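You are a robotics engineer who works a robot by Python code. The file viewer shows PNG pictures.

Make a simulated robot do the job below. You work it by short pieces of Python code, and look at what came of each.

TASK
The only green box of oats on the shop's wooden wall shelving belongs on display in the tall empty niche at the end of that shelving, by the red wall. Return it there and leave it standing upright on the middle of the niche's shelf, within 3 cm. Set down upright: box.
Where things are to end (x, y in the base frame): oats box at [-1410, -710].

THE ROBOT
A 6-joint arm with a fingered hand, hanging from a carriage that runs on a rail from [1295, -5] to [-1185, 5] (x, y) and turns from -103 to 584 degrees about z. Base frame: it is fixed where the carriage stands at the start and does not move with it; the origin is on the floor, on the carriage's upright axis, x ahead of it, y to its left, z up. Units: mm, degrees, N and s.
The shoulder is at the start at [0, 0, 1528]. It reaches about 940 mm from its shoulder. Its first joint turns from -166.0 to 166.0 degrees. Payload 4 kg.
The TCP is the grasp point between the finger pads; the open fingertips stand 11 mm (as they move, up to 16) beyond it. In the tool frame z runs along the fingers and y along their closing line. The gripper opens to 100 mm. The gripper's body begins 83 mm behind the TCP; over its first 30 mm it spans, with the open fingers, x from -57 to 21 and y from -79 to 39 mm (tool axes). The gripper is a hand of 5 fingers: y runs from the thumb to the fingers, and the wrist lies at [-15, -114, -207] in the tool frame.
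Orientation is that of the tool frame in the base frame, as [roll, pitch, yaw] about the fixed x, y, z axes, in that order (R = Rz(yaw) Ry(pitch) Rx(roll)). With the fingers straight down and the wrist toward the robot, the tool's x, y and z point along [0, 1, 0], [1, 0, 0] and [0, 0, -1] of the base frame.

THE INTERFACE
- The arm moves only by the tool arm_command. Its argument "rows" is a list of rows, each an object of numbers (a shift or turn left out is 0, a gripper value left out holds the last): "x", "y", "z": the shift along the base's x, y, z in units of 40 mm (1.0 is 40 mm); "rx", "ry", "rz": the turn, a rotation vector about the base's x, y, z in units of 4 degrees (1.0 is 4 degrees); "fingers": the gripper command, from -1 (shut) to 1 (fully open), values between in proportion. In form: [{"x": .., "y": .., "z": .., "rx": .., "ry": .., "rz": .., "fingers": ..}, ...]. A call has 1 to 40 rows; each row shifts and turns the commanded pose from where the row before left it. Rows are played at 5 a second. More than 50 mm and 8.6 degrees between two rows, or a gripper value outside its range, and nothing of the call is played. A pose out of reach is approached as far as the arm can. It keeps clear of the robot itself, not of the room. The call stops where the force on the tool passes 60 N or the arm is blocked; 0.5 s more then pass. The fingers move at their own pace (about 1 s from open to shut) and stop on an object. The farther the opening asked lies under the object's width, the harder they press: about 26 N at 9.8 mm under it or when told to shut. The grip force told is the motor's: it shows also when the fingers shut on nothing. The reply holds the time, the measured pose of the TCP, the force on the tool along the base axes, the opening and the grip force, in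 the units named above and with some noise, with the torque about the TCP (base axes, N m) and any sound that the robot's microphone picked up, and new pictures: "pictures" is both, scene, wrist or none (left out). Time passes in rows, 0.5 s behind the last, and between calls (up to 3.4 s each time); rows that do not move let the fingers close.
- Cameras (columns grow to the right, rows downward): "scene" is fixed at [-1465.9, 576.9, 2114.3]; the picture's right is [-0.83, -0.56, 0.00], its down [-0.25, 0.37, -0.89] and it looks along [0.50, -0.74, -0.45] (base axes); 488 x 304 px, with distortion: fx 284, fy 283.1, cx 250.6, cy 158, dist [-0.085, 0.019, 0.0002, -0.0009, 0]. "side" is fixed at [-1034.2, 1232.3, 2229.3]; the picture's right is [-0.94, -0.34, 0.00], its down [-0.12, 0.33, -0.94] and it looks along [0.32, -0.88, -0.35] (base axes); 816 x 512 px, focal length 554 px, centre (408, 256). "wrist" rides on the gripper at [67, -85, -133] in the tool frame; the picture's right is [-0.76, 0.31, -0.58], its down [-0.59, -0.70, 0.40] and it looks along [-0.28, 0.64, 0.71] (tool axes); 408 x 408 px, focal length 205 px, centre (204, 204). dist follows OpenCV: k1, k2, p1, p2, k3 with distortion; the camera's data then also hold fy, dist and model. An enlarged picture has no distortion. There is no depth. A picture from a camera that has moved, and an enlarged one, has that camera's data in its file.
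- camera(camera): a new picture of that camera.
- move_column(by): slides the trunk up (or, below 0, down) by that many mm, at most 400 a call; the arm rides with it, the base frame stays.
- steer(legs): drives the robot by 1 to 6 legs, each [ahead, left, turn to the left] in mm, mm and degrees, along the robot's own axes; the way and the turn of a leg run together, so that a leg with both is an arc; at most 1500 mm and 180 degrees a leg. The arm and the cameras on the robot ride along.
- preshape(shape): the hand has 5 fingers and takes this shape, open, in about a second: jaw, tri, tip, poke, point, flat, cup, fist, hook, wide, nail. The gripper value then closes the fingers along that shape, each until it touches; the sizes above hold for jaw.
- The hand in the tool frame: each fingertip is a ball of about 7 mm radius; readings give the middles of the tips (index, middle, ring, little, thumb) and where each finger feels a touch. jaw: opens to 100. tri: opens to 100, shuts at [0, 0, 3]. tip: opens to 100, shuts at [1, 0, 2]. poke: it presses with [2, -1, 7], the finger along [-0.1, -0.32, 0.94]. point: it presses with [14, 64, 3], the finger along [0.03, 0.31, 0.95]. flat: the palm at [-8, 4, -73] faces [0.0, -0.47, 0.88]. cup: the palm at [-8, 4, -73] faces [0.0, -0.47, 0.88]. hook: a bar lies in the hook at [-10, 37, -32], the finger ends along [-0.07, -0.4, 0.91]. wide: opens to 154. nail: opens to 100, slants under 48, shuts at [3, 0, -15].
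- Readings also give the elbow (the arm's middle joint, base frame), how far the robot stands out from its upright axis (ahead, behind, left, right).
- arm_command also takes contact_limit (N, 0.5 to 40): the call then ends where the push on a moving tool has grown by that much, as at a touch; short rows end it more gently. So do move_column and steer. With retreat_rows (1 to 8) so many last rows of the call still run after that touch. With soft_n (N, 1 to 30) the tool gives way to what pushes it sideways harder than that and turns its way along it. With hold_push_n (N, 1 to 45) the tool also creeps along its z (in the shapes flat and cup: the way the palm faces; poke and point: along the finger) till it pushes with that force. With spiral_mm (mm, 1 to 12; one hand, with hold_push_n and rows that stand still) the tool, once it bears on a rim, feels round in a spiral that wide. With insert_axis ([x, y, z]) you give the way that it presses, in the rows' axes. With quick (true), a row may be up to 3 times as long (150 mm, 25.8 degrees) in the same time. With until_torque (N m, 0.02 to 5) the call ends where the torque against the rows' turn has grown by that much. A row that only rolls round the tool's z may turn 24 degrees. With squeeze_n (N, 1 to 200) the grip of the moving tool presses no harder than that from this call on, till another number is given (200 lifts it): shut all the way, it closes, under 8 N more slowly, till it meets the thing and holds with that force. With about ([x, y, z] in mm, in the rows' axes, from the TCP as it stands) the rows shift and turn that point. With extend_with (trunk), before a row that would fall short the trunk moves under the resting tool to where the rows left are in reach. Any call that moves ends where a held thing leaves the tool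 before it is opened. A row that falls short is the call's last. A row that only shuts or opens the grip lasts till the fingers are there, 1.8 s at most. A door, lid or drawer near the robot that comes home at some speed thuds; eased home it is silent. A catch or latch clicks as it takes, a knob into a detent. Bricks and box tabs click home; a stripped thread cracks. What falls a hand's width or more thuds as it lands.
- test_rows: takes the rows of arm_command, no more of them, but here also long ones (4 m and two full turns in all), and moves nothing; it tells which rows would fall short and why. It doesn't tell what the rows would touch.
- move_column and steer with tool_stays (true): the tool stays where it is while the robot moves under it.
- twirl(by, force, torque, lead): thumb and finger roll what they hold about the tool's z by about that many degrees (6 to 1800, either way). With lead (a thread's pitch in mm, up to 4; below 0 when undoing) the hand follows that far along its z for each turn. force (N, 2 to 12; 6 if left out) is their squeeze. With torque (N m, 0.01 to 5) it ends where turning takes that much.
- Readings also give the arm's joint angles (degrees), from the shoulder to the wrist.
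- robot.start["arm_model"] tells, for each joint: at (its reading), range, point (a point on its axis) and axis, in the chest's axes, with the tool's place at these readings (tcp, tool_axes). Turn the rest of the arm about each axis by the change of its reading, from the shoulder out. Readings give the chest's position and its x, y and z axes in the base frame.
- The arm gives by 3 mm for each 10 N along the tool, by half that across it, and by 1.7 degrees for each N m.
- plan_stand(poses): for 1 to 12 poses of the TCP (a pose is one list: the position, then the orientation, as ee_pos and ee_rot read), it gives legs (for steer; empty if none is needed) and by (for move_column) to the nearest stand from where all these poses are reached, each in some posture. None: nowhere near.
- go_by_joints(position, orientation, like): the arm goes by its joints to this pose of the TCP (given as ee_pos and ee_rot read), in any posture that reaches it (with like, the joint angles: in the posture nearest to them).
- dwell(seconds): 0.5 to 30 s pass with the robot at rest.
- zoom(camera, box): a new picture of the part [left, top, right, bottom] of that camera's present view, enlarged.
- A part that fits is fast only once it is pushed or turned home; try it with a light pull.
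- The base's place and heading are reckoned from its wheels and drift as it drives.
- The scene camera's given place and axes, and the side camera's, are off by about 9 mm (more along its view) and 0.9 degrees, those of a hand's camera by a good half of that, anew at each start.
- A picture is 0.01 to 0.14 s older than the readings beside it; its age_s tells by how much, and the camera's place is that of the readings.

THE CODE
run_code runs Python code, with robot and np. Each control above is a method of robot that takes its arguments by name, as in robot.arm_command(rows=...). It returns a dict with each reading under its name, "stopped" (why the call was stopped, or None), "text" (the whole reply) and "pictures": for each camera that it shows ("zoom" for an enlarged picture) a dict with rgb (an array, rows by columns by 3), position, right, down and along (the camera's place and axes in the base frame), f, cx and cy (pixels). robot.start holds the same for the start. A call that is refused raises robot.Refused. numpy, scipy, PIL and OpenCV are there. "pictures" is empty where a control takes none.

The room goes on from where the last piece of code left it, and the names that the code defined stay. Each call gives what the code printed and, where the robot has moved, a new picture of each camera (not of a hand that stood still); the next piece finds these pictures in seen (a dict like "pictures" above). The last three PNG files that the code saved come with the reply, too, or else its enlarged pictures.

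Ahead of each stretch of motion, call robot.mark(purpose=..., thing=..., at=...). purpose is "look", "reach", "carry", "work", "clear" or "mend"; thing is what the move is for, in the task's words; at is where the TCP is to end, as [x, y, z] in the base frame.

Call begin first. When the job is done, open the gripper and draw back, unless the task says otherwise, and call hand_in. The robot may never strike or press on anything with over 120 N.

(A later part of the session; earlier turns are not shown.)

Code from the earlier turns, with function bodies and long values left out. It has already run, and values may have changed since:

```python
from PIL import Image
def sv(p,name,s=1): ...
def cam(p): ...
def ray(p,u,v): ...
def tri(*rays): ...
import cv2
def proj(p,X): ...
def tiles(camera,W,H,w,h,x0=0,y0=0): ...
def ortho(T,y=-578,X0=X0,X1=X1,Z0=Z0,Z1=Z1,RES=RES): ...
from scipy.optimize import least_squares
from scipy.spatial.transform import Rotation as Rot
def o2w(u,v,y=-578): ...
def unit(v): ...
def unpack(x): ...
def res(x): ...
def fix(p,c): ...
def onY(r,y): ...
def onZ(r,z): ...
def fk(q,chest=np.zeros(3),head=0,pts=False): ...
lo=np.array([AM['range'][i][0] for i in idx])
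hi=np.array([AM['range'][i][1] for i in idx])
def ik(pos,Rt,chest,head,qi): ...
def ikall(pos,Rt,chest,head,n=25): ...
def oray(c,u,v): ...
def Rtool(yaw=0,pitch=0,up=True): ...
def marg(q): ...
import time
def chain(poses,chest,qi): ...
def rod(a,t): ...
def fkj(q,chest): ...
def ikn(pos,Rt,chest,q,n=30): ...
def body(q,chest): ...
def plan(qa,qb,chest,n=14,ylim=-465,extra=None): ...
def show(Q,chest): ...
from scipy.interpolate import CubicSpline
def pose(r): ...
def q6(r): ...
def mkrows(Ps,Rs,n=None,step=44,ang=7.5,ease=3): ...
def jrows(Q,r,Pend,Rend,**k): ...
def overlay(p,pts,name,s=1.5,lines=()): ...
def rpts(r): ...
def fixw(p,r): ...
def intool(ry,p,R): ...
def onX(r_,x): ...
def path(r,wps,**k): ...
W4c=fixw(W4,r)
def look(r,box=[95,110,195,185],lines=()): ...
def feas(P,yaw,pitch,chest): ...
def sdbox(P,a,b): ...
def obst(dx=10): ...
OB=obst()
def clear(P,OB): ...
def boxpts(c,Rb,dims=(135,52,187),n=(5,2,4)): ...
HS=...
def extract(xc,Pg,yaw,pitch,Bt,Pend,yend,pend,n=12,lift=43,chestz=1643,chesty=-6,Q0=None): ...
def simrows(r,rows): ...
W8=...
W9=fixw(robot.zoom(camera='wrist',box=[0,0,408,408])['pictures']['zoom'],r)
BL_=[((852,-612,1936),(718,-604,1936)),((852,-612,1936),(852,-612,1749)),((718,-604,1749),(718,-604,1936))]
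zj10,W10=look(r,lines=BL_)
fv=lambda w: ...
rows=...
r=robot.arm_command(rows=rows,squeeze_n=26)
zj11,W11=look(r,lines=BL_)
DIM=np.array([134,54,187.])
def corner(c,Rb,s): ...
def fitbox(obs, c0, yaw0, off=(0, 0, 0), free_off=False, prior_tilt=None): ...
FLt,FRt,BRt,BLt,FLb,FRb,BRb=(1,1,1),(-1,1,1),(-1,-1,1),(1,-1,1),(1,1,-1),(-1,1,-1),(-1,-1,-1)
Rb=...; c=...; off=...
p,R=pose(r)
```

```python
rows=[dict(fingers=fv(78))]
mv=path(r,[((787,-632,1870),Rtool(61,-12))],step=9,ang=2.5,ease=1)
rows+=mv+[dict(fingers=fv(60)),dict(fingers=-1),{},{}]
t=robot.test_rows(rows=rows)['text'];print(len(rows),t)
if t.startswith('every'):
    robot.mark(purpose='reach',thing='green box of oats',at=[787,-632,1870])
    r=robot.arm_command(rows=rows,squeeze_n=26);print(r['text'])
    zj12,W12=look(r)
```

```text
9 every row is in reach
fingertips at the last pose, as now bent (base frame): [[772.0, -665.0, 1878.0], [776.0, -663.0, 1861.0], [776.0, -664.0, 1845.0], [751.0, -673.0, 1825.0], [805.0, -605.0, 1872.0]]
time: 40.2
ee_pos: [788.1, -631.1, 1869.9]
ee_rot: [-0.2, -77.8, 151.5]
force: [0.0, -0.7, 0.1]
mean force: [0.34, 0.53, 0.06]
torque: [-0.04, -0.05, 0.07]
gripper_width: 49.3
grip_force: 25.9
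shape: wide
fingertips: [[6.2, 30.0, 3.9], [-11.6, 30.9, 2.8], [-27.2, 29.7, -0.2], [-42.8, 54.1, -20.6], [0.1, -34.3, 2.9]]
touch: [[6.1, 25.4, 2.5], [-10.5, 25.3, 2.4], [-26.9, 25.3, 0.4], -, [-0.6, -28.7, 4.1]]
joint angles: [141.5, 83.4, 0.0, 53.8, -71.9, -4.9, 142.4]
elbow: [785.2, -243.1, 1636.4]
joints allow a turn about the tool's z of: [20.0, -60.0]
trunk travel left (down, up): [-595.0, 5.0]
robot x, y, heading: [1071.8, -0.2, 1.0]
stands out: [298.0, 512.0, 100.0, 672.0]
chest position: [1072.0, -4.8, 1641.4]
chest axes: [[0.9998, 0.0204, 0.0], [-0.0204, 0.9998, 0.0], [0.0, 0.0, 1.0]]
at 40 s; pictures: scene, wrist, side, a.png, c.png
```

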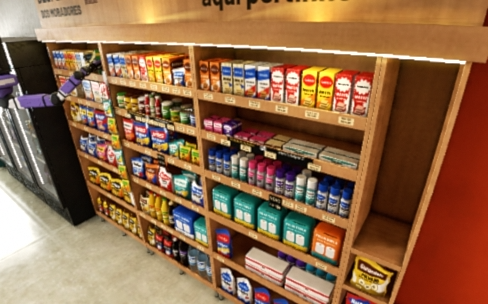

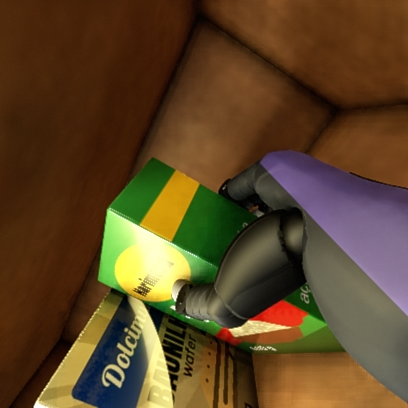

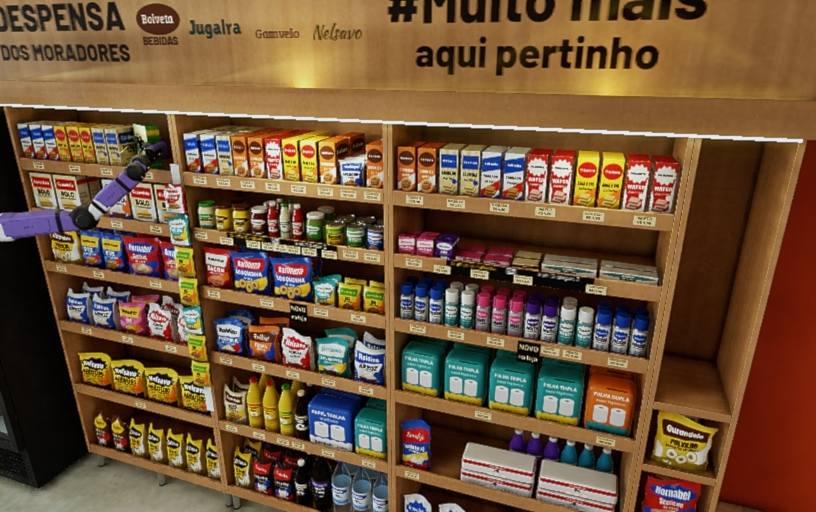

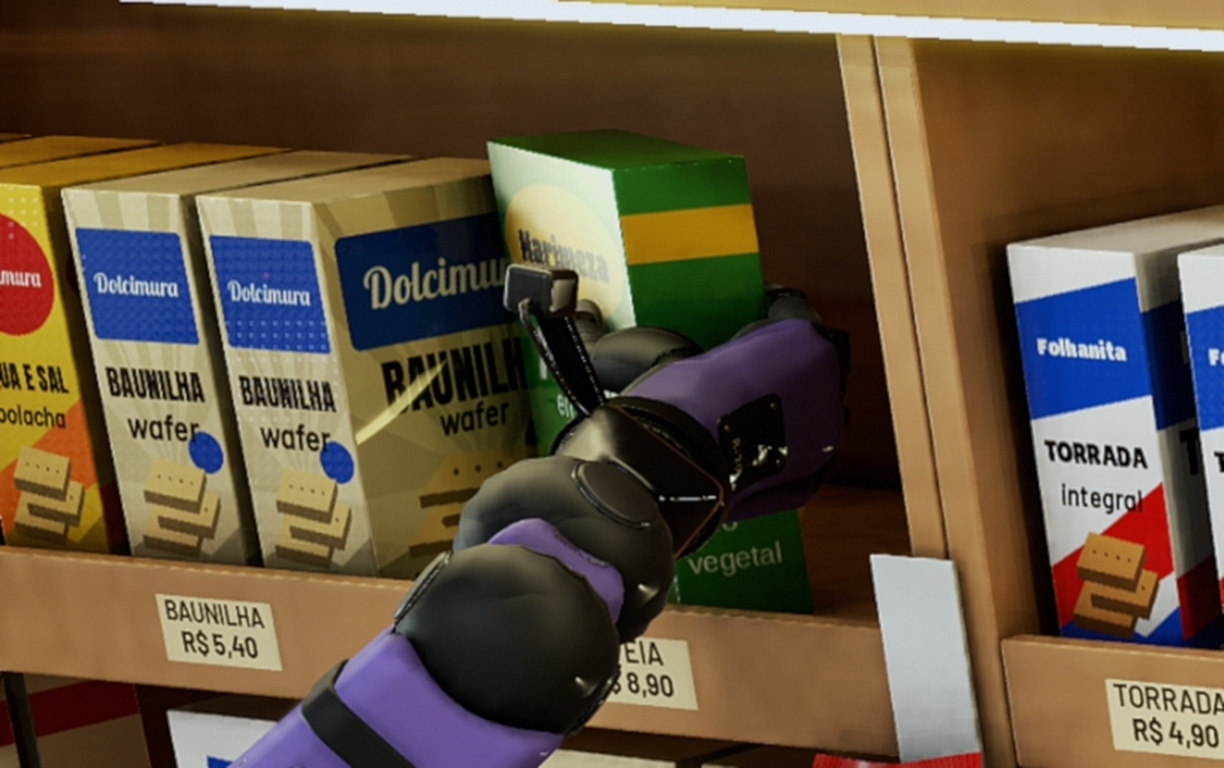

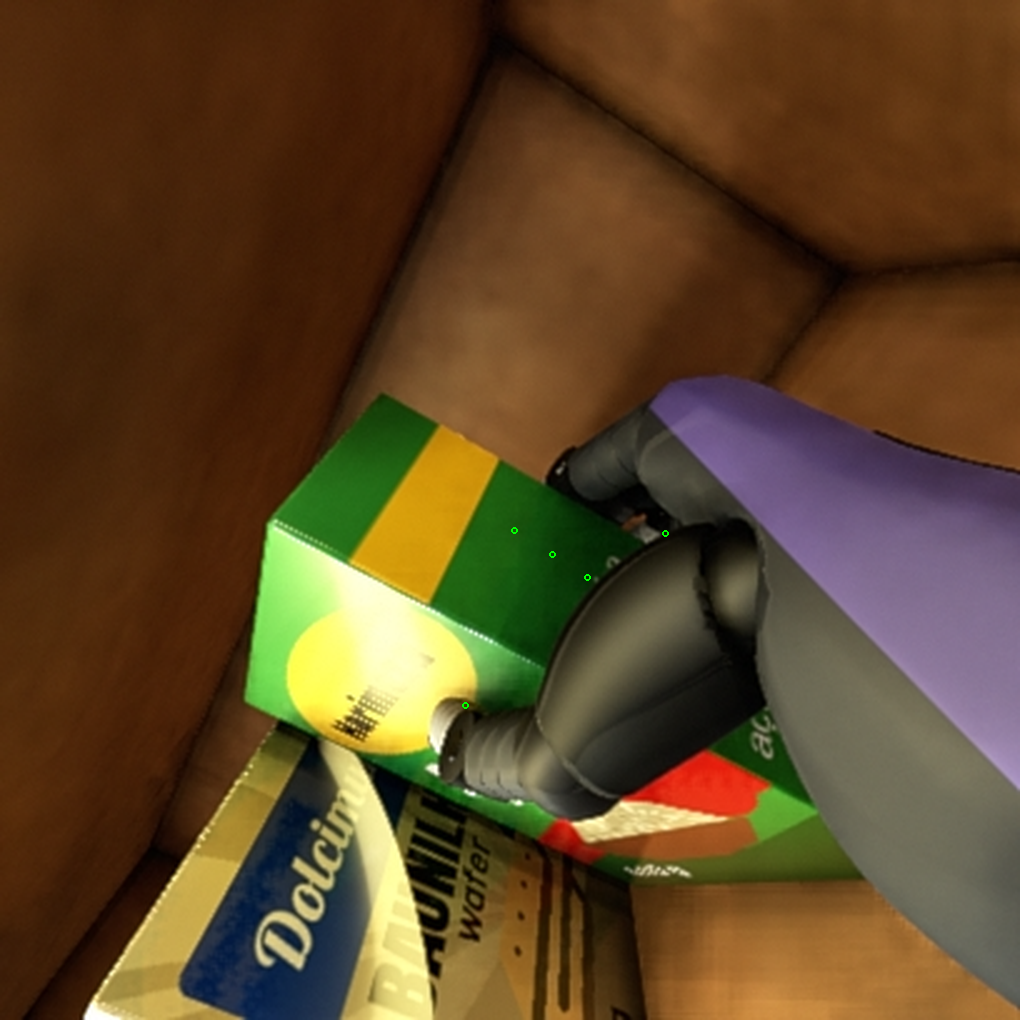

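```python
c,Rb,off=fitbox([(W12,2.5,(271,520),FRt,0),(W12,2.5,(245,700),FLt,0),(W12,2.5,(383,393),BRt,0),(zj12,1.5,(487,141),FLt,1),(zj12,1.5,(610,168),FRt,1),(zj12,1.5,(744,156),BRt,1),(zj12,1.5,(617,129),BLt,1)],(815,-645,1842),-28,off)
p,R=pose(r);pG,RG=p.copy(),R.copy()
ct=R.T@(c-p);Rbt=R.T@Rb;print('centre in tool',ct);print(Rbt)
ct[1]=-1.7+(ct[2]-3)*Rbt[1,0];ct[0]-=3;print(ct)
Bt=boxpts(ct,Rbt)
print('bottom z',(p+Bt@R.T)[:,2].min(),'top',(p+Bt@R.T)[:,2].max())
# effective chest for my model: compare model with the reading
hd=np.degrees(np.arctan2(r['chest axes'][0][1],r['chest axes'][0][0]))
pm,Rm=fk(q6(r),np.array(r['chest position']),hd);print(hd,pm-p,np.degrees(Rot.from_matrix(Rm@R.T).as_rotvec()))
zz=fix(robot.zoom(camera='wrist',box=[0,0,408,408])['pictures']['zoom'],0)
# ceiling height from the wrist pictures: back upper corner of the bay
print('back corner top',tri(ray(W10,468/2.5,135/2.5),ray(W8,538/2.5,103/2.5),ray(W9,447/2.5,268/2.5),ray(W4c,312/2.5,478/2.5)))
print('back corner floor',tri(ray(W10,780/2.5,343/2.5),ray(W12,843/2.5,272/2.5)),onY(ray(W10,780/2.5,343/2.5),-878))
```

```text
fit [ 819.5 -638.5 1841.4    0.1    0.3  -25.5  -12.5   -3.3   -4.9] res 0.8
centre in tool [-34.47  -8.59  24.32]
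[[-0.22  0.01  0.98]
 [-0.06 -1.    0.  ]
 [ 0.97 -0.05  0.22]]
[-37.47  -2.88  24.32]
bottom z 1744.4738866714551 top 1932.3586412646569
1.1689055181621282 [-0.83 -1.33  0.08] [-0.08  0.06 -0.1 ]
back corner top (array([ 596.2, -876.6, 2009.7]), [2.6, 0.3, 3.1, 4.7])
back corner floor (array([ 604.7, -833.5, 1765.9]), [0.1, 0.1]) [ 593.9 -878.  1748.3]
at 40 s; pictures: 106_zoom.png
```

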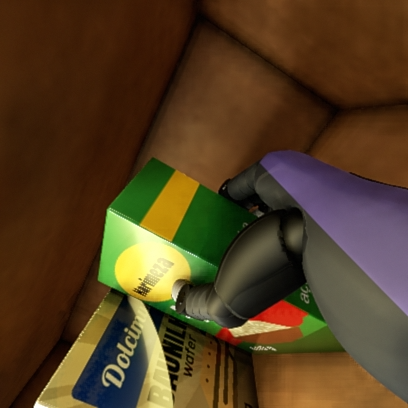

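```python
def mk(r):
    ch=np.array(r['chest position']);H=np.array(r['chest axes']).T;H=Rot.from_matrix(H).as_matrix()
    return ch,H
def fkw(q,ch,H):
    p,R,P,J=fkj(q,(0,0,0));return H@p+ch,H@R,P@H.T+ch,J
def ikw(P,R,ch,H,q,n=60): return ikn(H.T@(np.array(P,float)-ch),H.T@R,(0,0,0),q,n)
ch,H=mk(r)
OB=obst(12)
psiG=np.degrees(np.arctan2(-RG[1,1],-RG[0,1]));print(psiG)
def Rcar(psi,dp=0): return Rot.from_euler('z',psi,degrees=True).as_matrix()@Rot.from_euler('x',dp,degrees=True).as_matrix()@Rot.from_euler('z',-psiG,degrees=True).as_matrix()@RG
up=RG.T@[0,0,1]
def ev(q,ch,H,OB):
    p,R,P,J=fkw(q,ch,H)
    return p,R,clear(p+Bt@R.T,OB),clear(p+HS[:,:3]@R.T,OB)-HS[:,3],np.linalg.svd(J,compute_uv=False)[-1]
def optim(Q,ch,H,OB,need,nf=20,tiltw=6):
    qa,qb=Q[0],Q[-1];n=len(Q)-1
    def f(x):
        Q=np.vstack([qa,x.reshape(-1,6),qb]);E=[ev(q,ch,H,OB) for q in Q];T=np.array([e[0] for e in E]);r=[]
        r+=list((np.diff(Q,axis=0)*[1,1,1,.5,.5,.4]).ravel()/8)+list(np.diff(T,axis=0).ravel()/25)+list(np.diff(Q,2,axis=0).ravel()/5)+list(np.diff(T,2,axis=0).ravel()/15)
        for e,q in zip(E[1:-1],Q[1:-1]):
            r+=list(np.maximum(0,need(e[0])-e[2])/1.5)+list(np.maximum(0,22-e[3])/2)+[max(0,38-e[4])/4]+list(np.maximum(0,7-np.minimum(q-lo,hi-q))/1.5)
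            r+=list(np.degrees((e[1]@up)[:2])/tiltw)
        return np.array(r)
    x0=np.clip(Q[1:-1],lo+.01,hi-.01).ravel();m=len(f(x0))
    s=least_squares(f,x0,bounds=(np.tile(lo,n-1),np.tile(hi,n-1)),max_nfev=nf)
    return np.vstack([qa,s.x.reshape(-1,6),qb])
def rep(Q,ch,H,OB):
    for q in Q:
        p,R,cb,chh,sm=ev(q,ch,H,OB);B=p+Bt@R.T
        print(q.round(0),p.round(0),'yaw %.0f tilt %.0f box %.0f hand %.0f s%.0f  z %.0f..%.0f ymin %.0f'%(np.degrees(np.arctan2(-R[1,1],-R[0,1])),np.degrees(np.arccos(min(1,(R@up)[2]))),cb.min(),chh.min(),sm,B[:,2].min(),B[:,2].max(),B[:,1].min()))
wp=[((782,-628,1914),psiG-1,0),((755,-595,1915),48,0),((730,-560,1915),36,0),((708,-520,1915),24,-1),((690,-480,1914),13,-4),((672,-440,1911),3,-7),((652,-405,1904),-4,-9),((630,-385,1880),-8,-8),((612,-372,1830),-10,-6),((600,-366,1770),-9,-3),((595,-362,1710),-6,-2),((600,-358,1650),-3,0),((615,-355,1590),0,0),((635,-352,1540),3,0),((660,-350,1490),5,0)]
Q=[q6(r)]
for P,ps,dp in wp: 
    q,e,_=ikw(P,Rcar(ps,dp),ch,H,Q[-1]);Q.append(q)
    if e>1: print('err',P,e)
Q=np.array(Q[1:]);t=time.time()
Q2=optim(Q,ch,H,OB,lambda p: np.interp(p[2],[1800,1890],[35,17]));print(time.time()-t);rep(Q2,ch,H,OB)
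```

```text
61.304516785685706
err (690, -480, 1914) 5.324390024553523
err (672, -440, 1911) 5.949008582643678
err (600, -358, 1650) 10.572980189836711
err (615, -355, 1590) 21.23072291657037
err (635, -352, 1540) 32.50793365957767
err (660, -350, 1490) 32.56423012062688
22.042354345321655
[142.  90.  48. -72.  -5. 143.] [ 782. -628. 1914.] yaw 60 tilt 0 box 9 hand 31 s56  z 1789..1976 ymin -695
[145.  85.  63. -71. -14. 151.] [ 758. -605. 1914.] yaw 52 tilt 2 box 17 hand 48 s82  z 1786..1978 ymin -685
[147.  81.  77. -70. -24. 158.] [ 735. -579. 1914.] yaw 41 tilt 2 box 17 hand 49 s106  z 1786..1978 ymin -669
[149.  77.  89. -68. -34. 163.] [ 714. -548. 1915.] yaw 31 tilt 1 box 17 hand 41 s117  z 1788..1978 ymin -645
[150.  73. 100. -66. -45. 165.] [ 695. -513. 1914.] yaw 20 tilt 2 box 17 hand 49 s91  z 1787..1978 ymin -618
[152.  69. 109. -62. -53. 165.] [ 679. -473. 1908.] yaw 11 tilt 5 box 16 hand 62 s65  z 1780..1979 ymin -586
[154.  64. 118. -57. -58. 161.] [ 664. -428. 1902.] yaw 2 tilt 9 box 17 hand 93 s47  z 1772..1978 ymin -546
[157.  59. 123. -49. -61. 151.] [ 644. -384. 1887.] yaw -6 tilt 11 box 17 hand 134 s38  z 1757..1965 ymin -500
[158.  53. 127. -40. -61. 141.] [ 628. -356. 1861.] yaw -11 tilt 12 box 23 hand 153 s35  z 1730..1940 ymin -473
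[159.  45. 130. -33. -60. 131.] [ 616. -340. 1812.] yaw -14 tilt 10 box 32 hand 147 s35  z 1682..1888 ymin -453
[158.  36. 132. -27. -58. 125.] [ 613. -337. 1751.] yaw -14 tilt 7 box 37 hand 129 s37  z 1622..1824 ymin -448
[157.  26. 134. -24. -53. 121.] [ 618. -338. 1686.] yaw -13 tilt 4 box 38 hand 127 s44  z 1559..1754 ymin -447
[157.  16. 133. -25. -45. 120.] [ 631. -343. 1621.] yaw -11 tilt 2 box 37 hand 125 s57  z 1495..1686 ymin -448
[160.   9. 130. -32. -33. 121.] [ 651. -351. 1556.] yaw -5 tilt 1 box 35 hand 125 s75  z 1430..1618 ymin -451
[164.   6. 122. -45. -18. 123.] [ 679. -371. 1490.] yaw 8 tilt 0 box 29 hand 100 s105  z 1365..1552 ymin -474
at 40 s; pictures: none, as the robot has not moved
```

```python
rows=path(r,[((784,-630,1890),Rcar(psiG-0.3)),((778,-626,1914),Rcar(psiG-2))],step=11,ang=2,ease=1)+[{},{}]
t=robot.test_rows(rows=rows)['text'];print(len(rows),t)
if t.startswith('every'):
    robot.mark(purpose='carry',thing='green box of oats',at=[-1428,-685,1246])
    r=robot.arm_command(rows=rows);print(r['text'])
    zj13,W13=look(r)
```

```text
8 every row is in reach
fingertips at the last pose, as now bent (base frame): [[764.0, -653.0, 1922.0], [766.0, -655.0, 1905.0], [767.0, -655.0, 1889.0], [739.0, -667.0, 1869.0], [797.0, -599.0, 1916.0]]
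time: 42.0
ee_pos: [776.2, -627.3, 1916.2]
ee_rot: [0.8, -78.2, 148.2]
force: [-0.2, 0.6, -5.5]
mean force: [-0.28, -0.04, -4.12]
torque: [0.03, 0.09, -0.01]
gripper_width: 47.5
grip_force: 25.9
shape: wide
fingertips: [[6.2, 30.0, 3.9], [-11.6, 30.9, 2.8], [-28.6, 28.7, 0.4], [-43.0, 54.6, -21.8], [-1.8, -34.6, 2.6]]
touch: [[6.9, 24.9, 3.0], [-11.4, 24.7, 2.7], [-26.9, 25.0, -0.4], -, [-0.8, -28.2, 3.2]]
joint angles: [142.4, 89.6, 0.0, 48.9, -71.4, -6.4, 143.1]
elbow: [782.2, -237.4, 1676.7]
joints allow a turn about the tool's z of: [20.0, -50.0]
trunk travel left (down, up): [-595.0, 5.0]
robot x, y, heading: [1071.8, -0.2, 1.0]
stands out: [298.0, 514.0, 99.0, 665.0]
chest position: [1072.1, -4.6, 1641.4]
chest axes: [[0.9998, 0.0205, 0.0001], [-0.0205, 0.9998, 0.0002], [-0.0001, -0.0002, 1.0]]
at 42 s; pictures: scene, wrist, side, a.png, c.png
```

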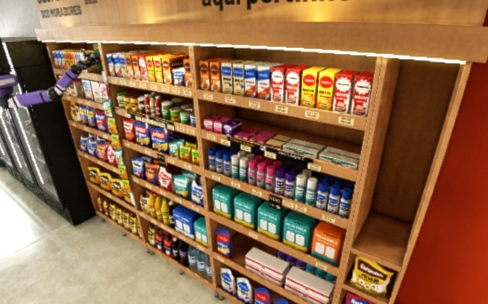

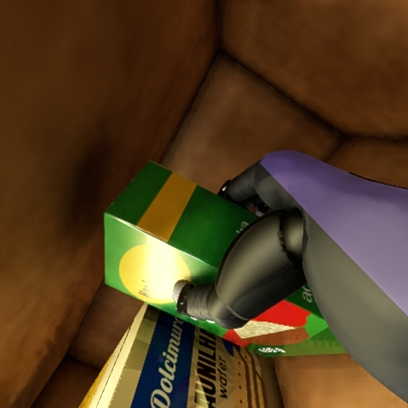

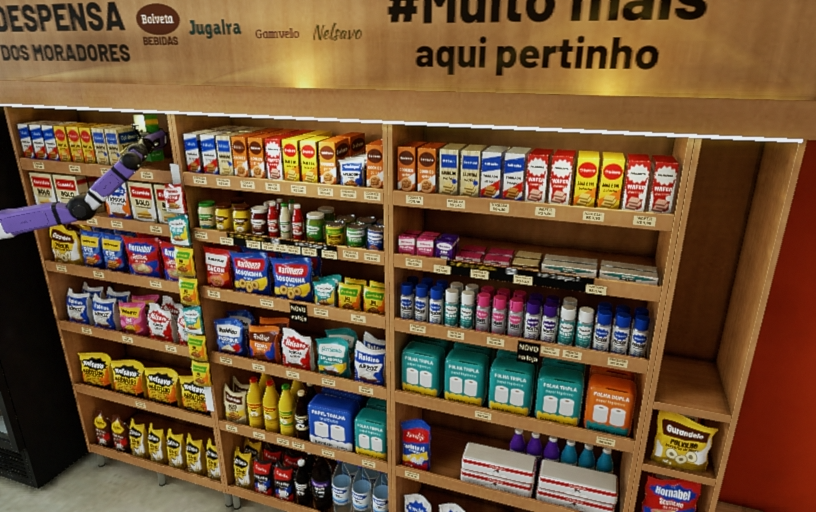

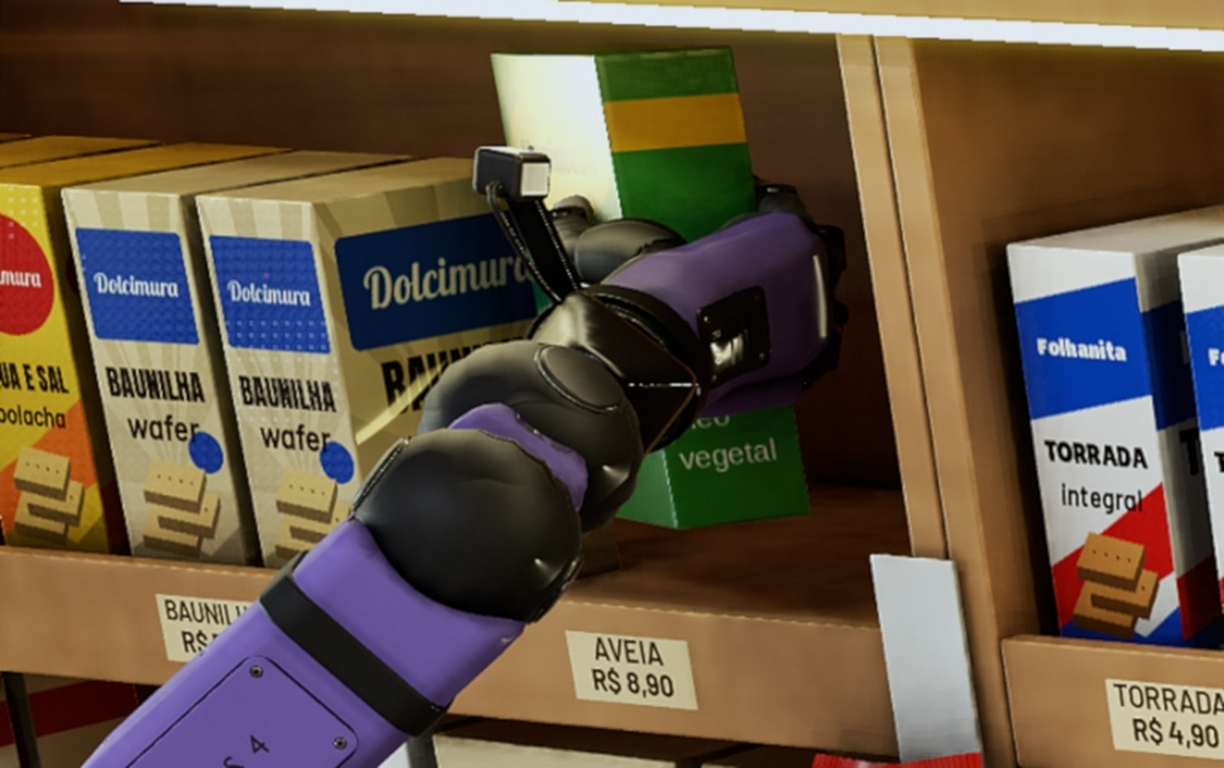

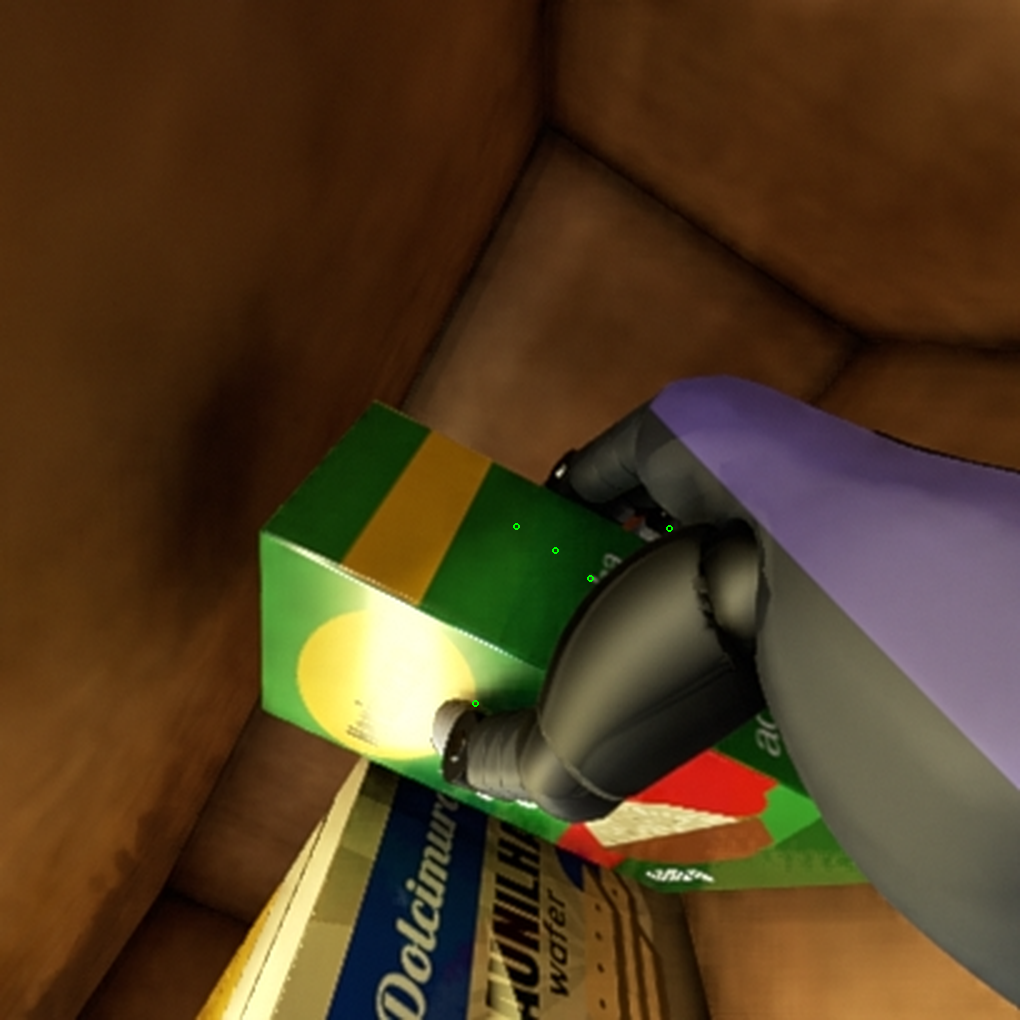

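```python
c,Rb,off=fitbox([(W13,2.5,(261,531),FRt,0),(W13,2.5,(263,707),FLt,0),(W13,2.5,(376,401),BRt,0),(zj13,1.5,(490,54),FLt,1),(zj13,1.5,(595,55),FRt,1),(zj13,1.5,(730,47),BRt,1),(zj13,1.5,(677,529),FRb,1),(zj13,1.5,(808,514),BRb,1)],(805,-640,1885),-28,off)
p,R=pose(r)
def setbox(c,Rb,p,R):
    global ct,Rbt,Bt,up
    ct=R.T@(c-p);Rbt=R.T@Rb;ct[1]=-1.7+(ct[2]-3)*Rbt[1,0]+(ct[0]+8)*Rbt[1,2];ct[0]-=3;Bt=boxpts(ct,Rbt);up=Rbt[:,2]
    print('centre in tool',ct);print(Rbt);B=p+Bt@R.T;print('z',B[:,2].min(),B[:,2].max())
setbox(c,Rb,p,R)
print(np.degrees(np.arctan2(Rbt[2,2],Rbt[0,2])))
```

```text
fit [ 806.5 -632.  1884.7    0.8    4.3  -28.5  -12.9   -3.4   -8. ] res 1.3
centre in tool [-39.57  -2.87  21.39]
[[-0.28  0.02  0.96]
 [-0.04 -1.    0.01]
 [ 0.96 -0.04  0.28]]
z 1783.185132586318 1980.4802547200925
16.136394746958285
at 42 s; pictures: none, as the robot has not moved
```

```python
Wz0=robot.zoom(camera='wrist',box=[80,140,290,350])['pictures']['zoom']
r=robot.dwell(seconds=1);print(r['text'])
Wz1=robot.zoom(camera='wrist',box=[80,140,290,350])['pictures']['zoom']
Image.fromarray(np.hstack([Wz0['rgb'],Wz1['rgb'],cv2.absdiff(Wz0['rgb'],Wz1['rgb'])])).resize((1836,612)).save('a.png')
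```

```text
time: 43.0
ee_pos: [776.2, -627.3, 1916.0]
ee_rot: [0.3, -78.2, 148.7]
force: [-0.2, 0.1, -3.8]
mean force: [0.1, -0.02, -4.11]
torque: [0.07, 0.11, 0.02]
gripper_width: 48.1
grip_force: 25.6
shape: wide
fingertips: [[5.5, 30.0, 4.2], [-11.6, 30.9, 2.8], [-27.1, 29.0, 0.6], [-43.0, 54.6, -21.8], [1.5, -33.5, 3.5]]
touch: [[4.8, 25.2, 4.1], [-9.7, 24.6, 3.4], [-27.2, 23.2, 0.3], -, [0.9, -28.8, 3.1]]
joint angles: [142.4, 89.6, 0.0, 48.9, -71.3, -6.4, 143.1]
elbow: [782.2, -237.4, 1676.7]
trunk travel left (down, up): [-595.0, 5.0]
robot x, y, heading: [1071.8, -0.2, 1.0]
stands out: [298.0, 514.0, 99.0, 665.0]
chest position: [1072.1, -4.6, 1641.4]
chest axes: [[0.9998, 0.0204, 0.0001], [-0.0204, 0.9998, 0.0003], [-0.0001, -0.0003, 1.0]]
at 43 s; pictures: scene, wrist, side, a.png
```

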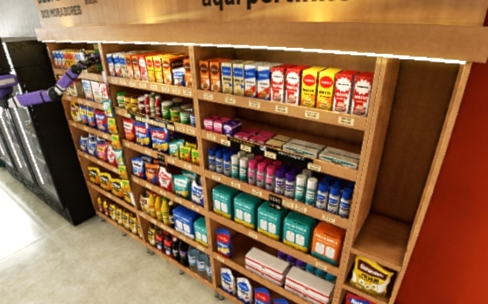

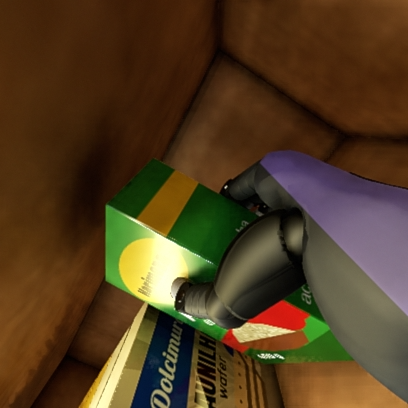

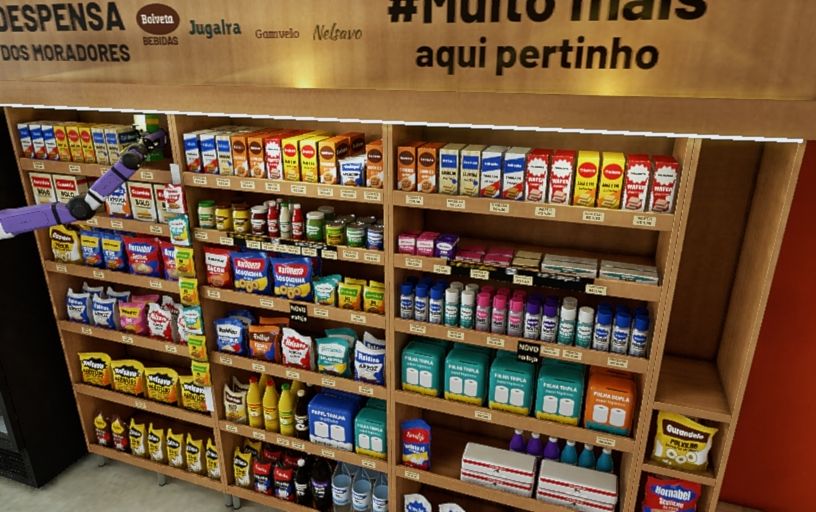

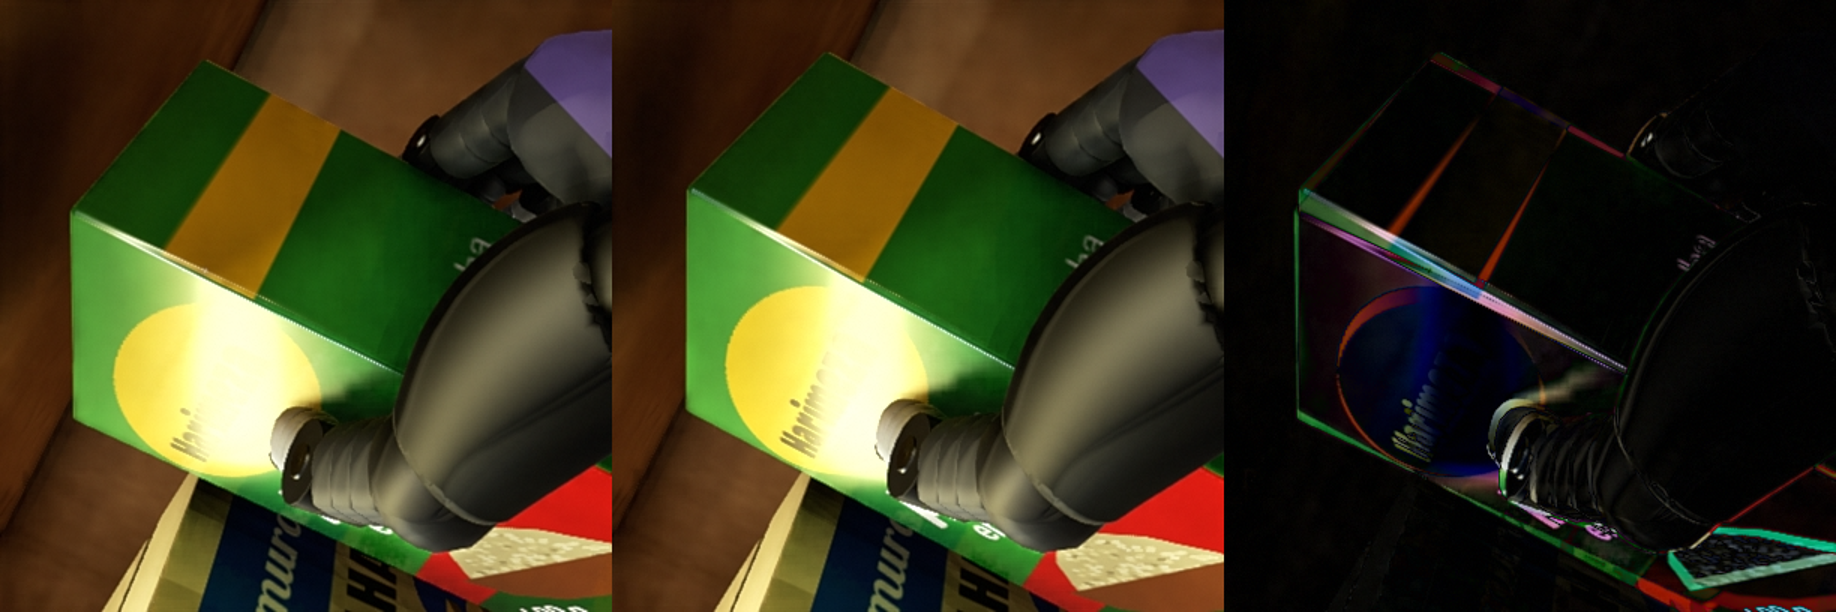

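```python
ims=[Wz1['rgb']]
for i in range(2):
    r=robot.dwell(seconds=1);print(r['fingertips'],r['touch'],r['grip_force'],r['gripper_width'])
    ims.append(robot.zoom(camera='wrist',box=[80,140,290,350])['pictures']['zoom']['rgb'])
Image.fromarray(np.hstack([ims[2],cv2.absdiff(ims[0],ims[1]),cv2.absdiff(ims[1],ims[2])])).resize((1836,612)).save('b.png')
zj14,W14=look(r)
```

```text
[[4.1, 30.5, 3.2], [-11.6, 30.9, 2.8], [-26.8, 28.5, 0.2], [-43.0, 54.6, -21.8], [-0.1, -32.5, 4.0]] [[5.5, 26.3, 3.4], [-10.4, 24.9, 3.5], [-27.5, 23.5, 0.3], None, [0.5, -29.2, 2.5]] 25.8 48.0
[[4.5, 29.6, 3.3], [-10.9, 30.0, 3.8], [-28.2, 29.5, 1.2], [-43.0, 54.6, -21.8], [-1.4, -32.5, 3.1]] [[6.3, 24.8, 3.7], [-10.7, 25.1, 2.6], [-27.1, 24.5, 0.0], None, [-2.6, -29.0, 2.6]] 26.1 47.6
at 45 s; pictures: scene, wrist, side, b.png, a.png, c.png
```

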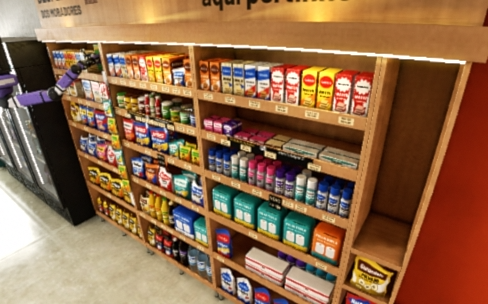

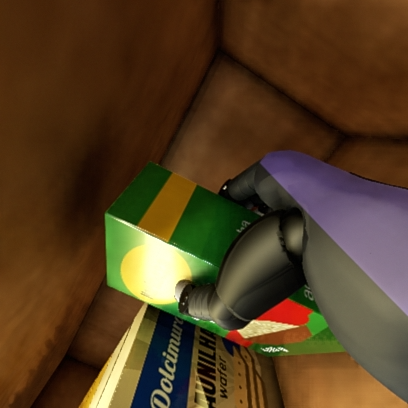

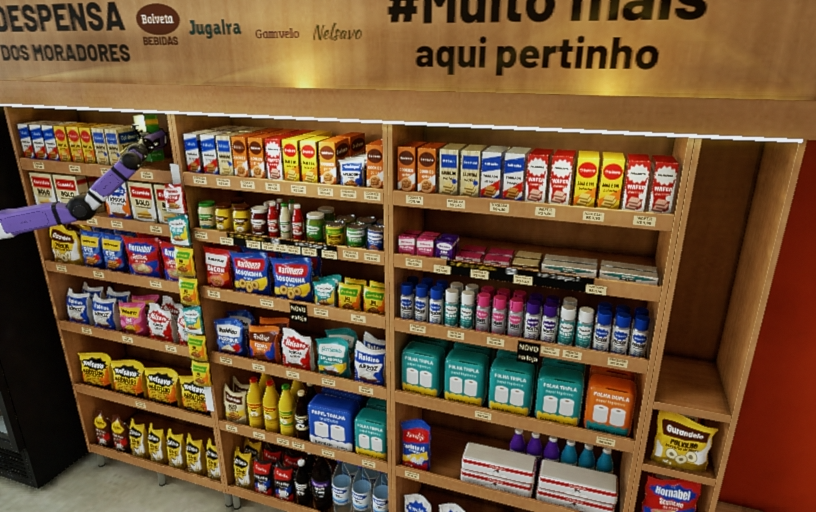

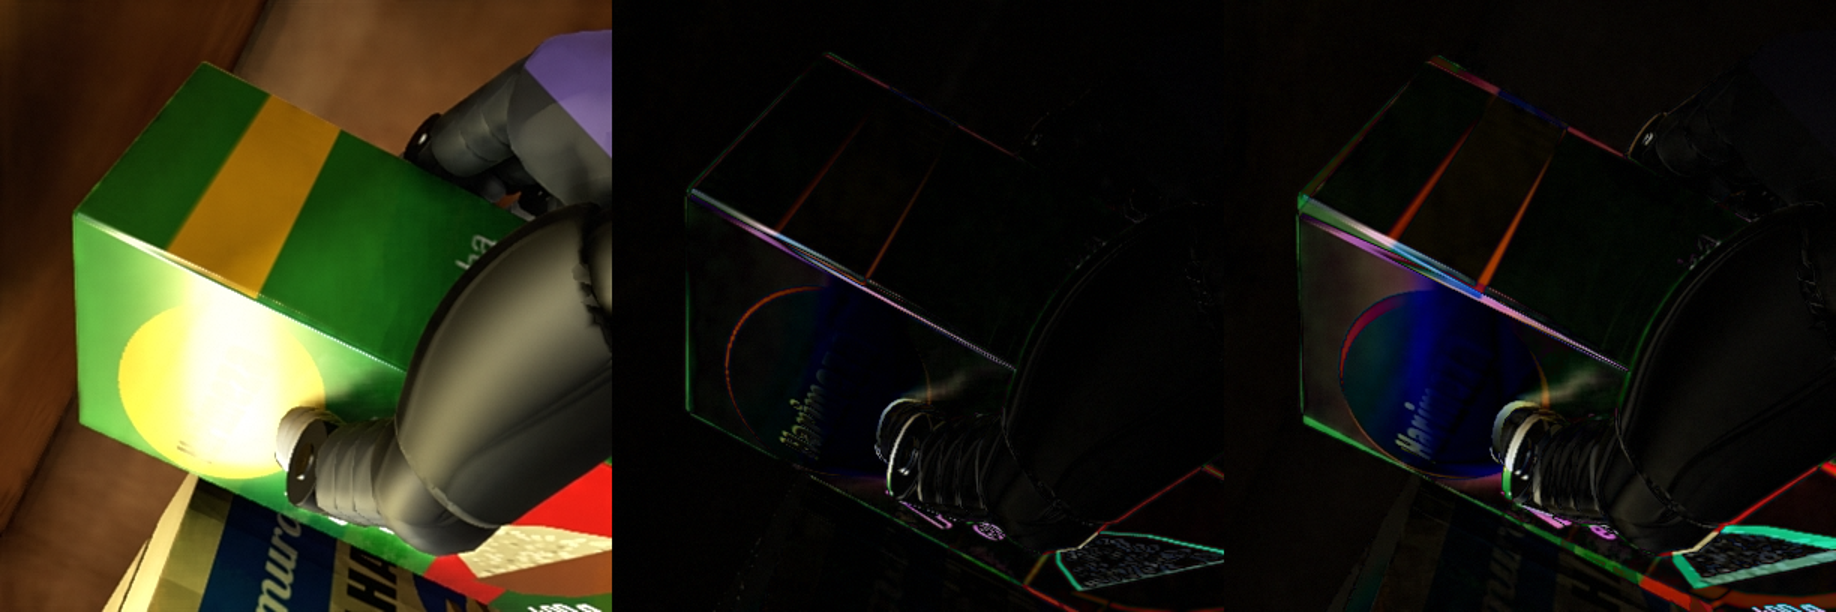

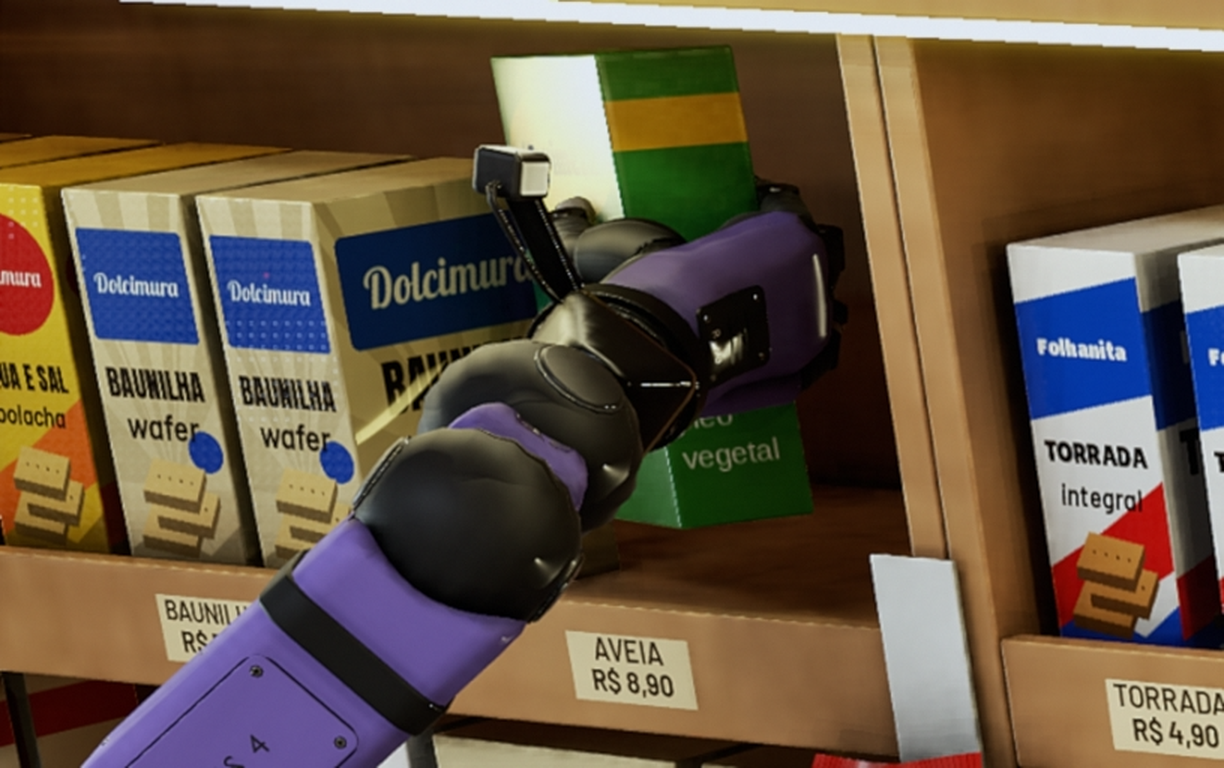

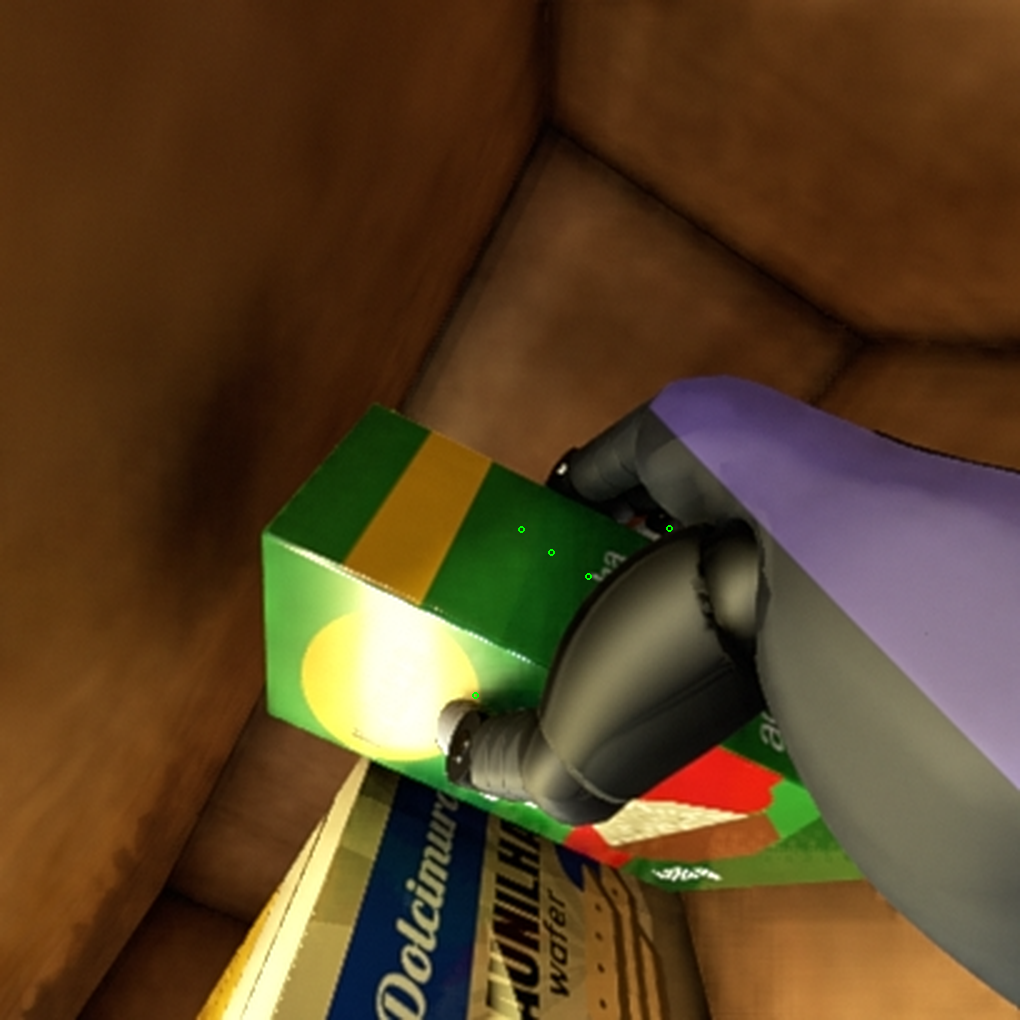

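```python
c,Rb,off=fitbox([(W14,2.5,(263,532),FRt,0),(W14,2.5,(268,713),FLt,0),(W14,2.5,(374,403),BRt,0),(zj14,1.5,(491,57),FLt,1),(zj14,1.5,(595,55),FRt,1),(zj14,1.5,(729,46),BRt,1),(zj14,1.5,(681,529),FRb,1),(zj14,1.5,(813,513),BRb,1)],(805,-640,1885),-28,off)
p,R=pose(r);setbox(c,Rb,p,R);print(np.degrees(np.arctan2(Rbt[2,2],Rbt[0,2])))
ch,H=mk(r)
Q=Q2.copy();Q[0]=ikw(p,R,ch,H,q6(r))[0]
Q=Q[:14];Q[-1],e,_=ikw((640,-345,1575),Rcar(-9,-3),ch,H,Q[-1]);print(e)
t=time.time()
Q3=optim(Q,ch,H,OB,lambda p: np.interp(p[2],[1800,1890],[35,18]),nf=25,tiltw=4);print(time.time()-t);rep(Q3,ch,H,OB)
```

```text
fit [ 805.9 -631.7 1883.5    0.5    5.2  -28.4  -13.1   -3.9   -7.5] res 1.4
centre in tool [-40.42  -2.66  20.36]
[[-0.29  0.02  0.96]
 [-0.05 -1.    0.01]
 [ 0.96 -0.04  0.29]]
z 1781.1966477989629 1979.9965419166767
16.968555614046924
6.980693530800608e-06
32.144832372665405
[142.  90.  48. -71.  -6. 143.] [ 776. -627. 1916.] yaw 59 tilt 5 box 15 hand 29 s57  z 1781..1980 ymin -699
[145.  84.  62. -68. -11. 151.] [ 753. -606. 1914.] yaw 53 tilt 3 box 18 hand 55 s81  z 1784..1977 ymin -684
[147.  79.  75. -66. -18. 157.] [ 731. -579. 1915.] yaw 45 tilt 1 box 18 hand 43 s103  z 1787..1977 ymin -666
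[149.  75.  87. -64. -28. 162.] [ 711. -550. 1916.] yaw 35 tilt 1 box 18 hand 38 s120  z 1788..1977 ymin -644
[151.  73.  97. -63. -39. 165.] [ 692. -516. 1916.] yaw 24 tilt 0 box 18 hand 40 s103  z 1790..1977 ymin -616
[152.  69. 107. -61. -49. 165.] [ 674. -479. 1914.] yaw 13 tilt 2 box 17 hand 55 s74  z 1786..1978 ymin -585
[154.  66. 115. -56. -57. 163.] [ 658. -435. 1908.] yaw 4 tilt 5 box 18 hand 85 s52  z 1779..1977 ymin -546
[157.  61. 121. -51. -62. 155.] [ 637. -391. 1893.] yaw -5 tilt 6 box 18 hand 127 s38  z 1763..1962 ymin -499
[158.  55. 124. -43. -62. 146.] [ 621. -363. 1868.] yaw -9 tilt 6 box 22 hand 149 s35  z 1737..1938 ymin -473
[159.  47. 128. -36. -61. 137.] [ 612. -347. 1822.] yaw -12 tilt 5 box 30 hand 145 s35  z 1692..1890 ymin -455
[158.  38. 131. -30. -58. 131.] [ 611. -344. 1764.] yaw -12 tilt 3 box 35 hand 126 s38  z 1636..1829 ymin -450
[157.  28. 132. -26. -52. 126.] [ 617. -345. 1702.] yaw -12 tilt 1 box 37 hand 121 s46  z 1575..1765 ymin -448
[157.  19. 132. -24. -45. 121.] [ 627. -345. 1639.] yaw -10 tilt 0 box 38 hand 122 s58  z 1512..1700 ymin -447
[157.   9. 131. -22. -36. 117.] [ 640. -345. 1575.] yaw -9 tilt 2 box 38 hand 125 s70  z 1446..1637 ymin -448
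at 45 s; pictures: none, as the robot has not moved
```

```python
def jrows2(Q,r,**k):
    ch,H=mk(r);Qd=CubicSpline(np.linspace(0,1,len(Q)),Q)(np.linspace(0,1,200))
    F=[fkw(q,ch,H) for q in Qd];Ps=np.array([f[0] for f in F]);Rs=[f[1] for f in F]
    p0,R0=pose(r);t=np.linspace(0,1,200)[:,None]
    Ps=Ps+(1-t)*(p0-Ps[0]);e0=Rot.from_matrix(R0@Rs[0].T).as_rotvec()
    Rs=[Rot.from_rotvec((1-a)*e0).as_matrix()@R for a,R in zip(t[:,0],Rs)]
    return mkrows(Ps,Rs,**k)
rows=jrows2(Q3,r,step=27,ang=4.5,ease=2)
print(len(rows),[int(clear(p+Bt@R.T,OB).min()) for p,R in simrows(r,rows)])
t=robot.test_rows(rows=rows)['text'];print(t)
if t.startswith('every'):
    robot.mark(purpose='carry',thing='green box of oats',at=[-1428,-685,1246])
    r=robot.arm_command(rows=rows);print(r['text'])
    zj15,W15=look(r,box=[70,130,250,290])
```

```text
30 [16, 17, 18, 17, 17, 17, 17, 17, 17, 17, 17, 16, 16, 15, -1, 17, 29, 19, 27, 32, 34, 35, 35, 36, 37, 37, 37, 37, 37, 37]
every row is in reach
fingertips at the last pose, as now bent (base frame): [[611.0, -342.0, 1580.0], [610.0, -346.0, 1565.0], [610.0, -348.0, 1548.0], [589.0, -326.0, 1527.0], [673.0, -353.0, 1573.0]]
time: 51.5
ee_pos: [640.9, -344.3, 1573.9]
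ee_rot: [-0.7, -74.8, 81.6]
force: [0.4, -0.1, -2.9]
torque: [0.14, 0.02, 0.03]
gripper_width: 47.6
grip_force: 25.9
shape: wide
fingertips: [[5.4, 29.8, 3.3], [-12.2, 30.3, 2.7], [-26.2, 28.9, 1.5], [-43.0, 54.6, -21.8], [0.3, -33.2, 2.5]]
touch: [[5.6, 26.2, 3.4], [-11.5, 25.2, 3.2], [-26.7, 24.2, 1.1], -, [0.3, -29.7, 3.1]]
joint angles: [156.6, 9.1, 0.0, 131.3, -22.4, -35.7, 116.9]
elbow: [985.1, -45.5, 1283.0]
joints allow a turn about the tool's z of: [20.0, -80.0]
trunk travel left (down, up): [-595.0, 5.0]
robot x, y, heading: [1071.8, -0.2, 1.0]
stands out: [298.0, 499.0, 94.0, 352.0]
chest position: [1072.1, -4.7, 1641.4]
chest axes: [[0.9998, 0.0204, 0.0002], [-0.0204, 0.9998, 0.0002], [-0.0002, -0.0002, 1.0]]
at 51 s; pictures: scene, wrist, side, a.png, c.png
```

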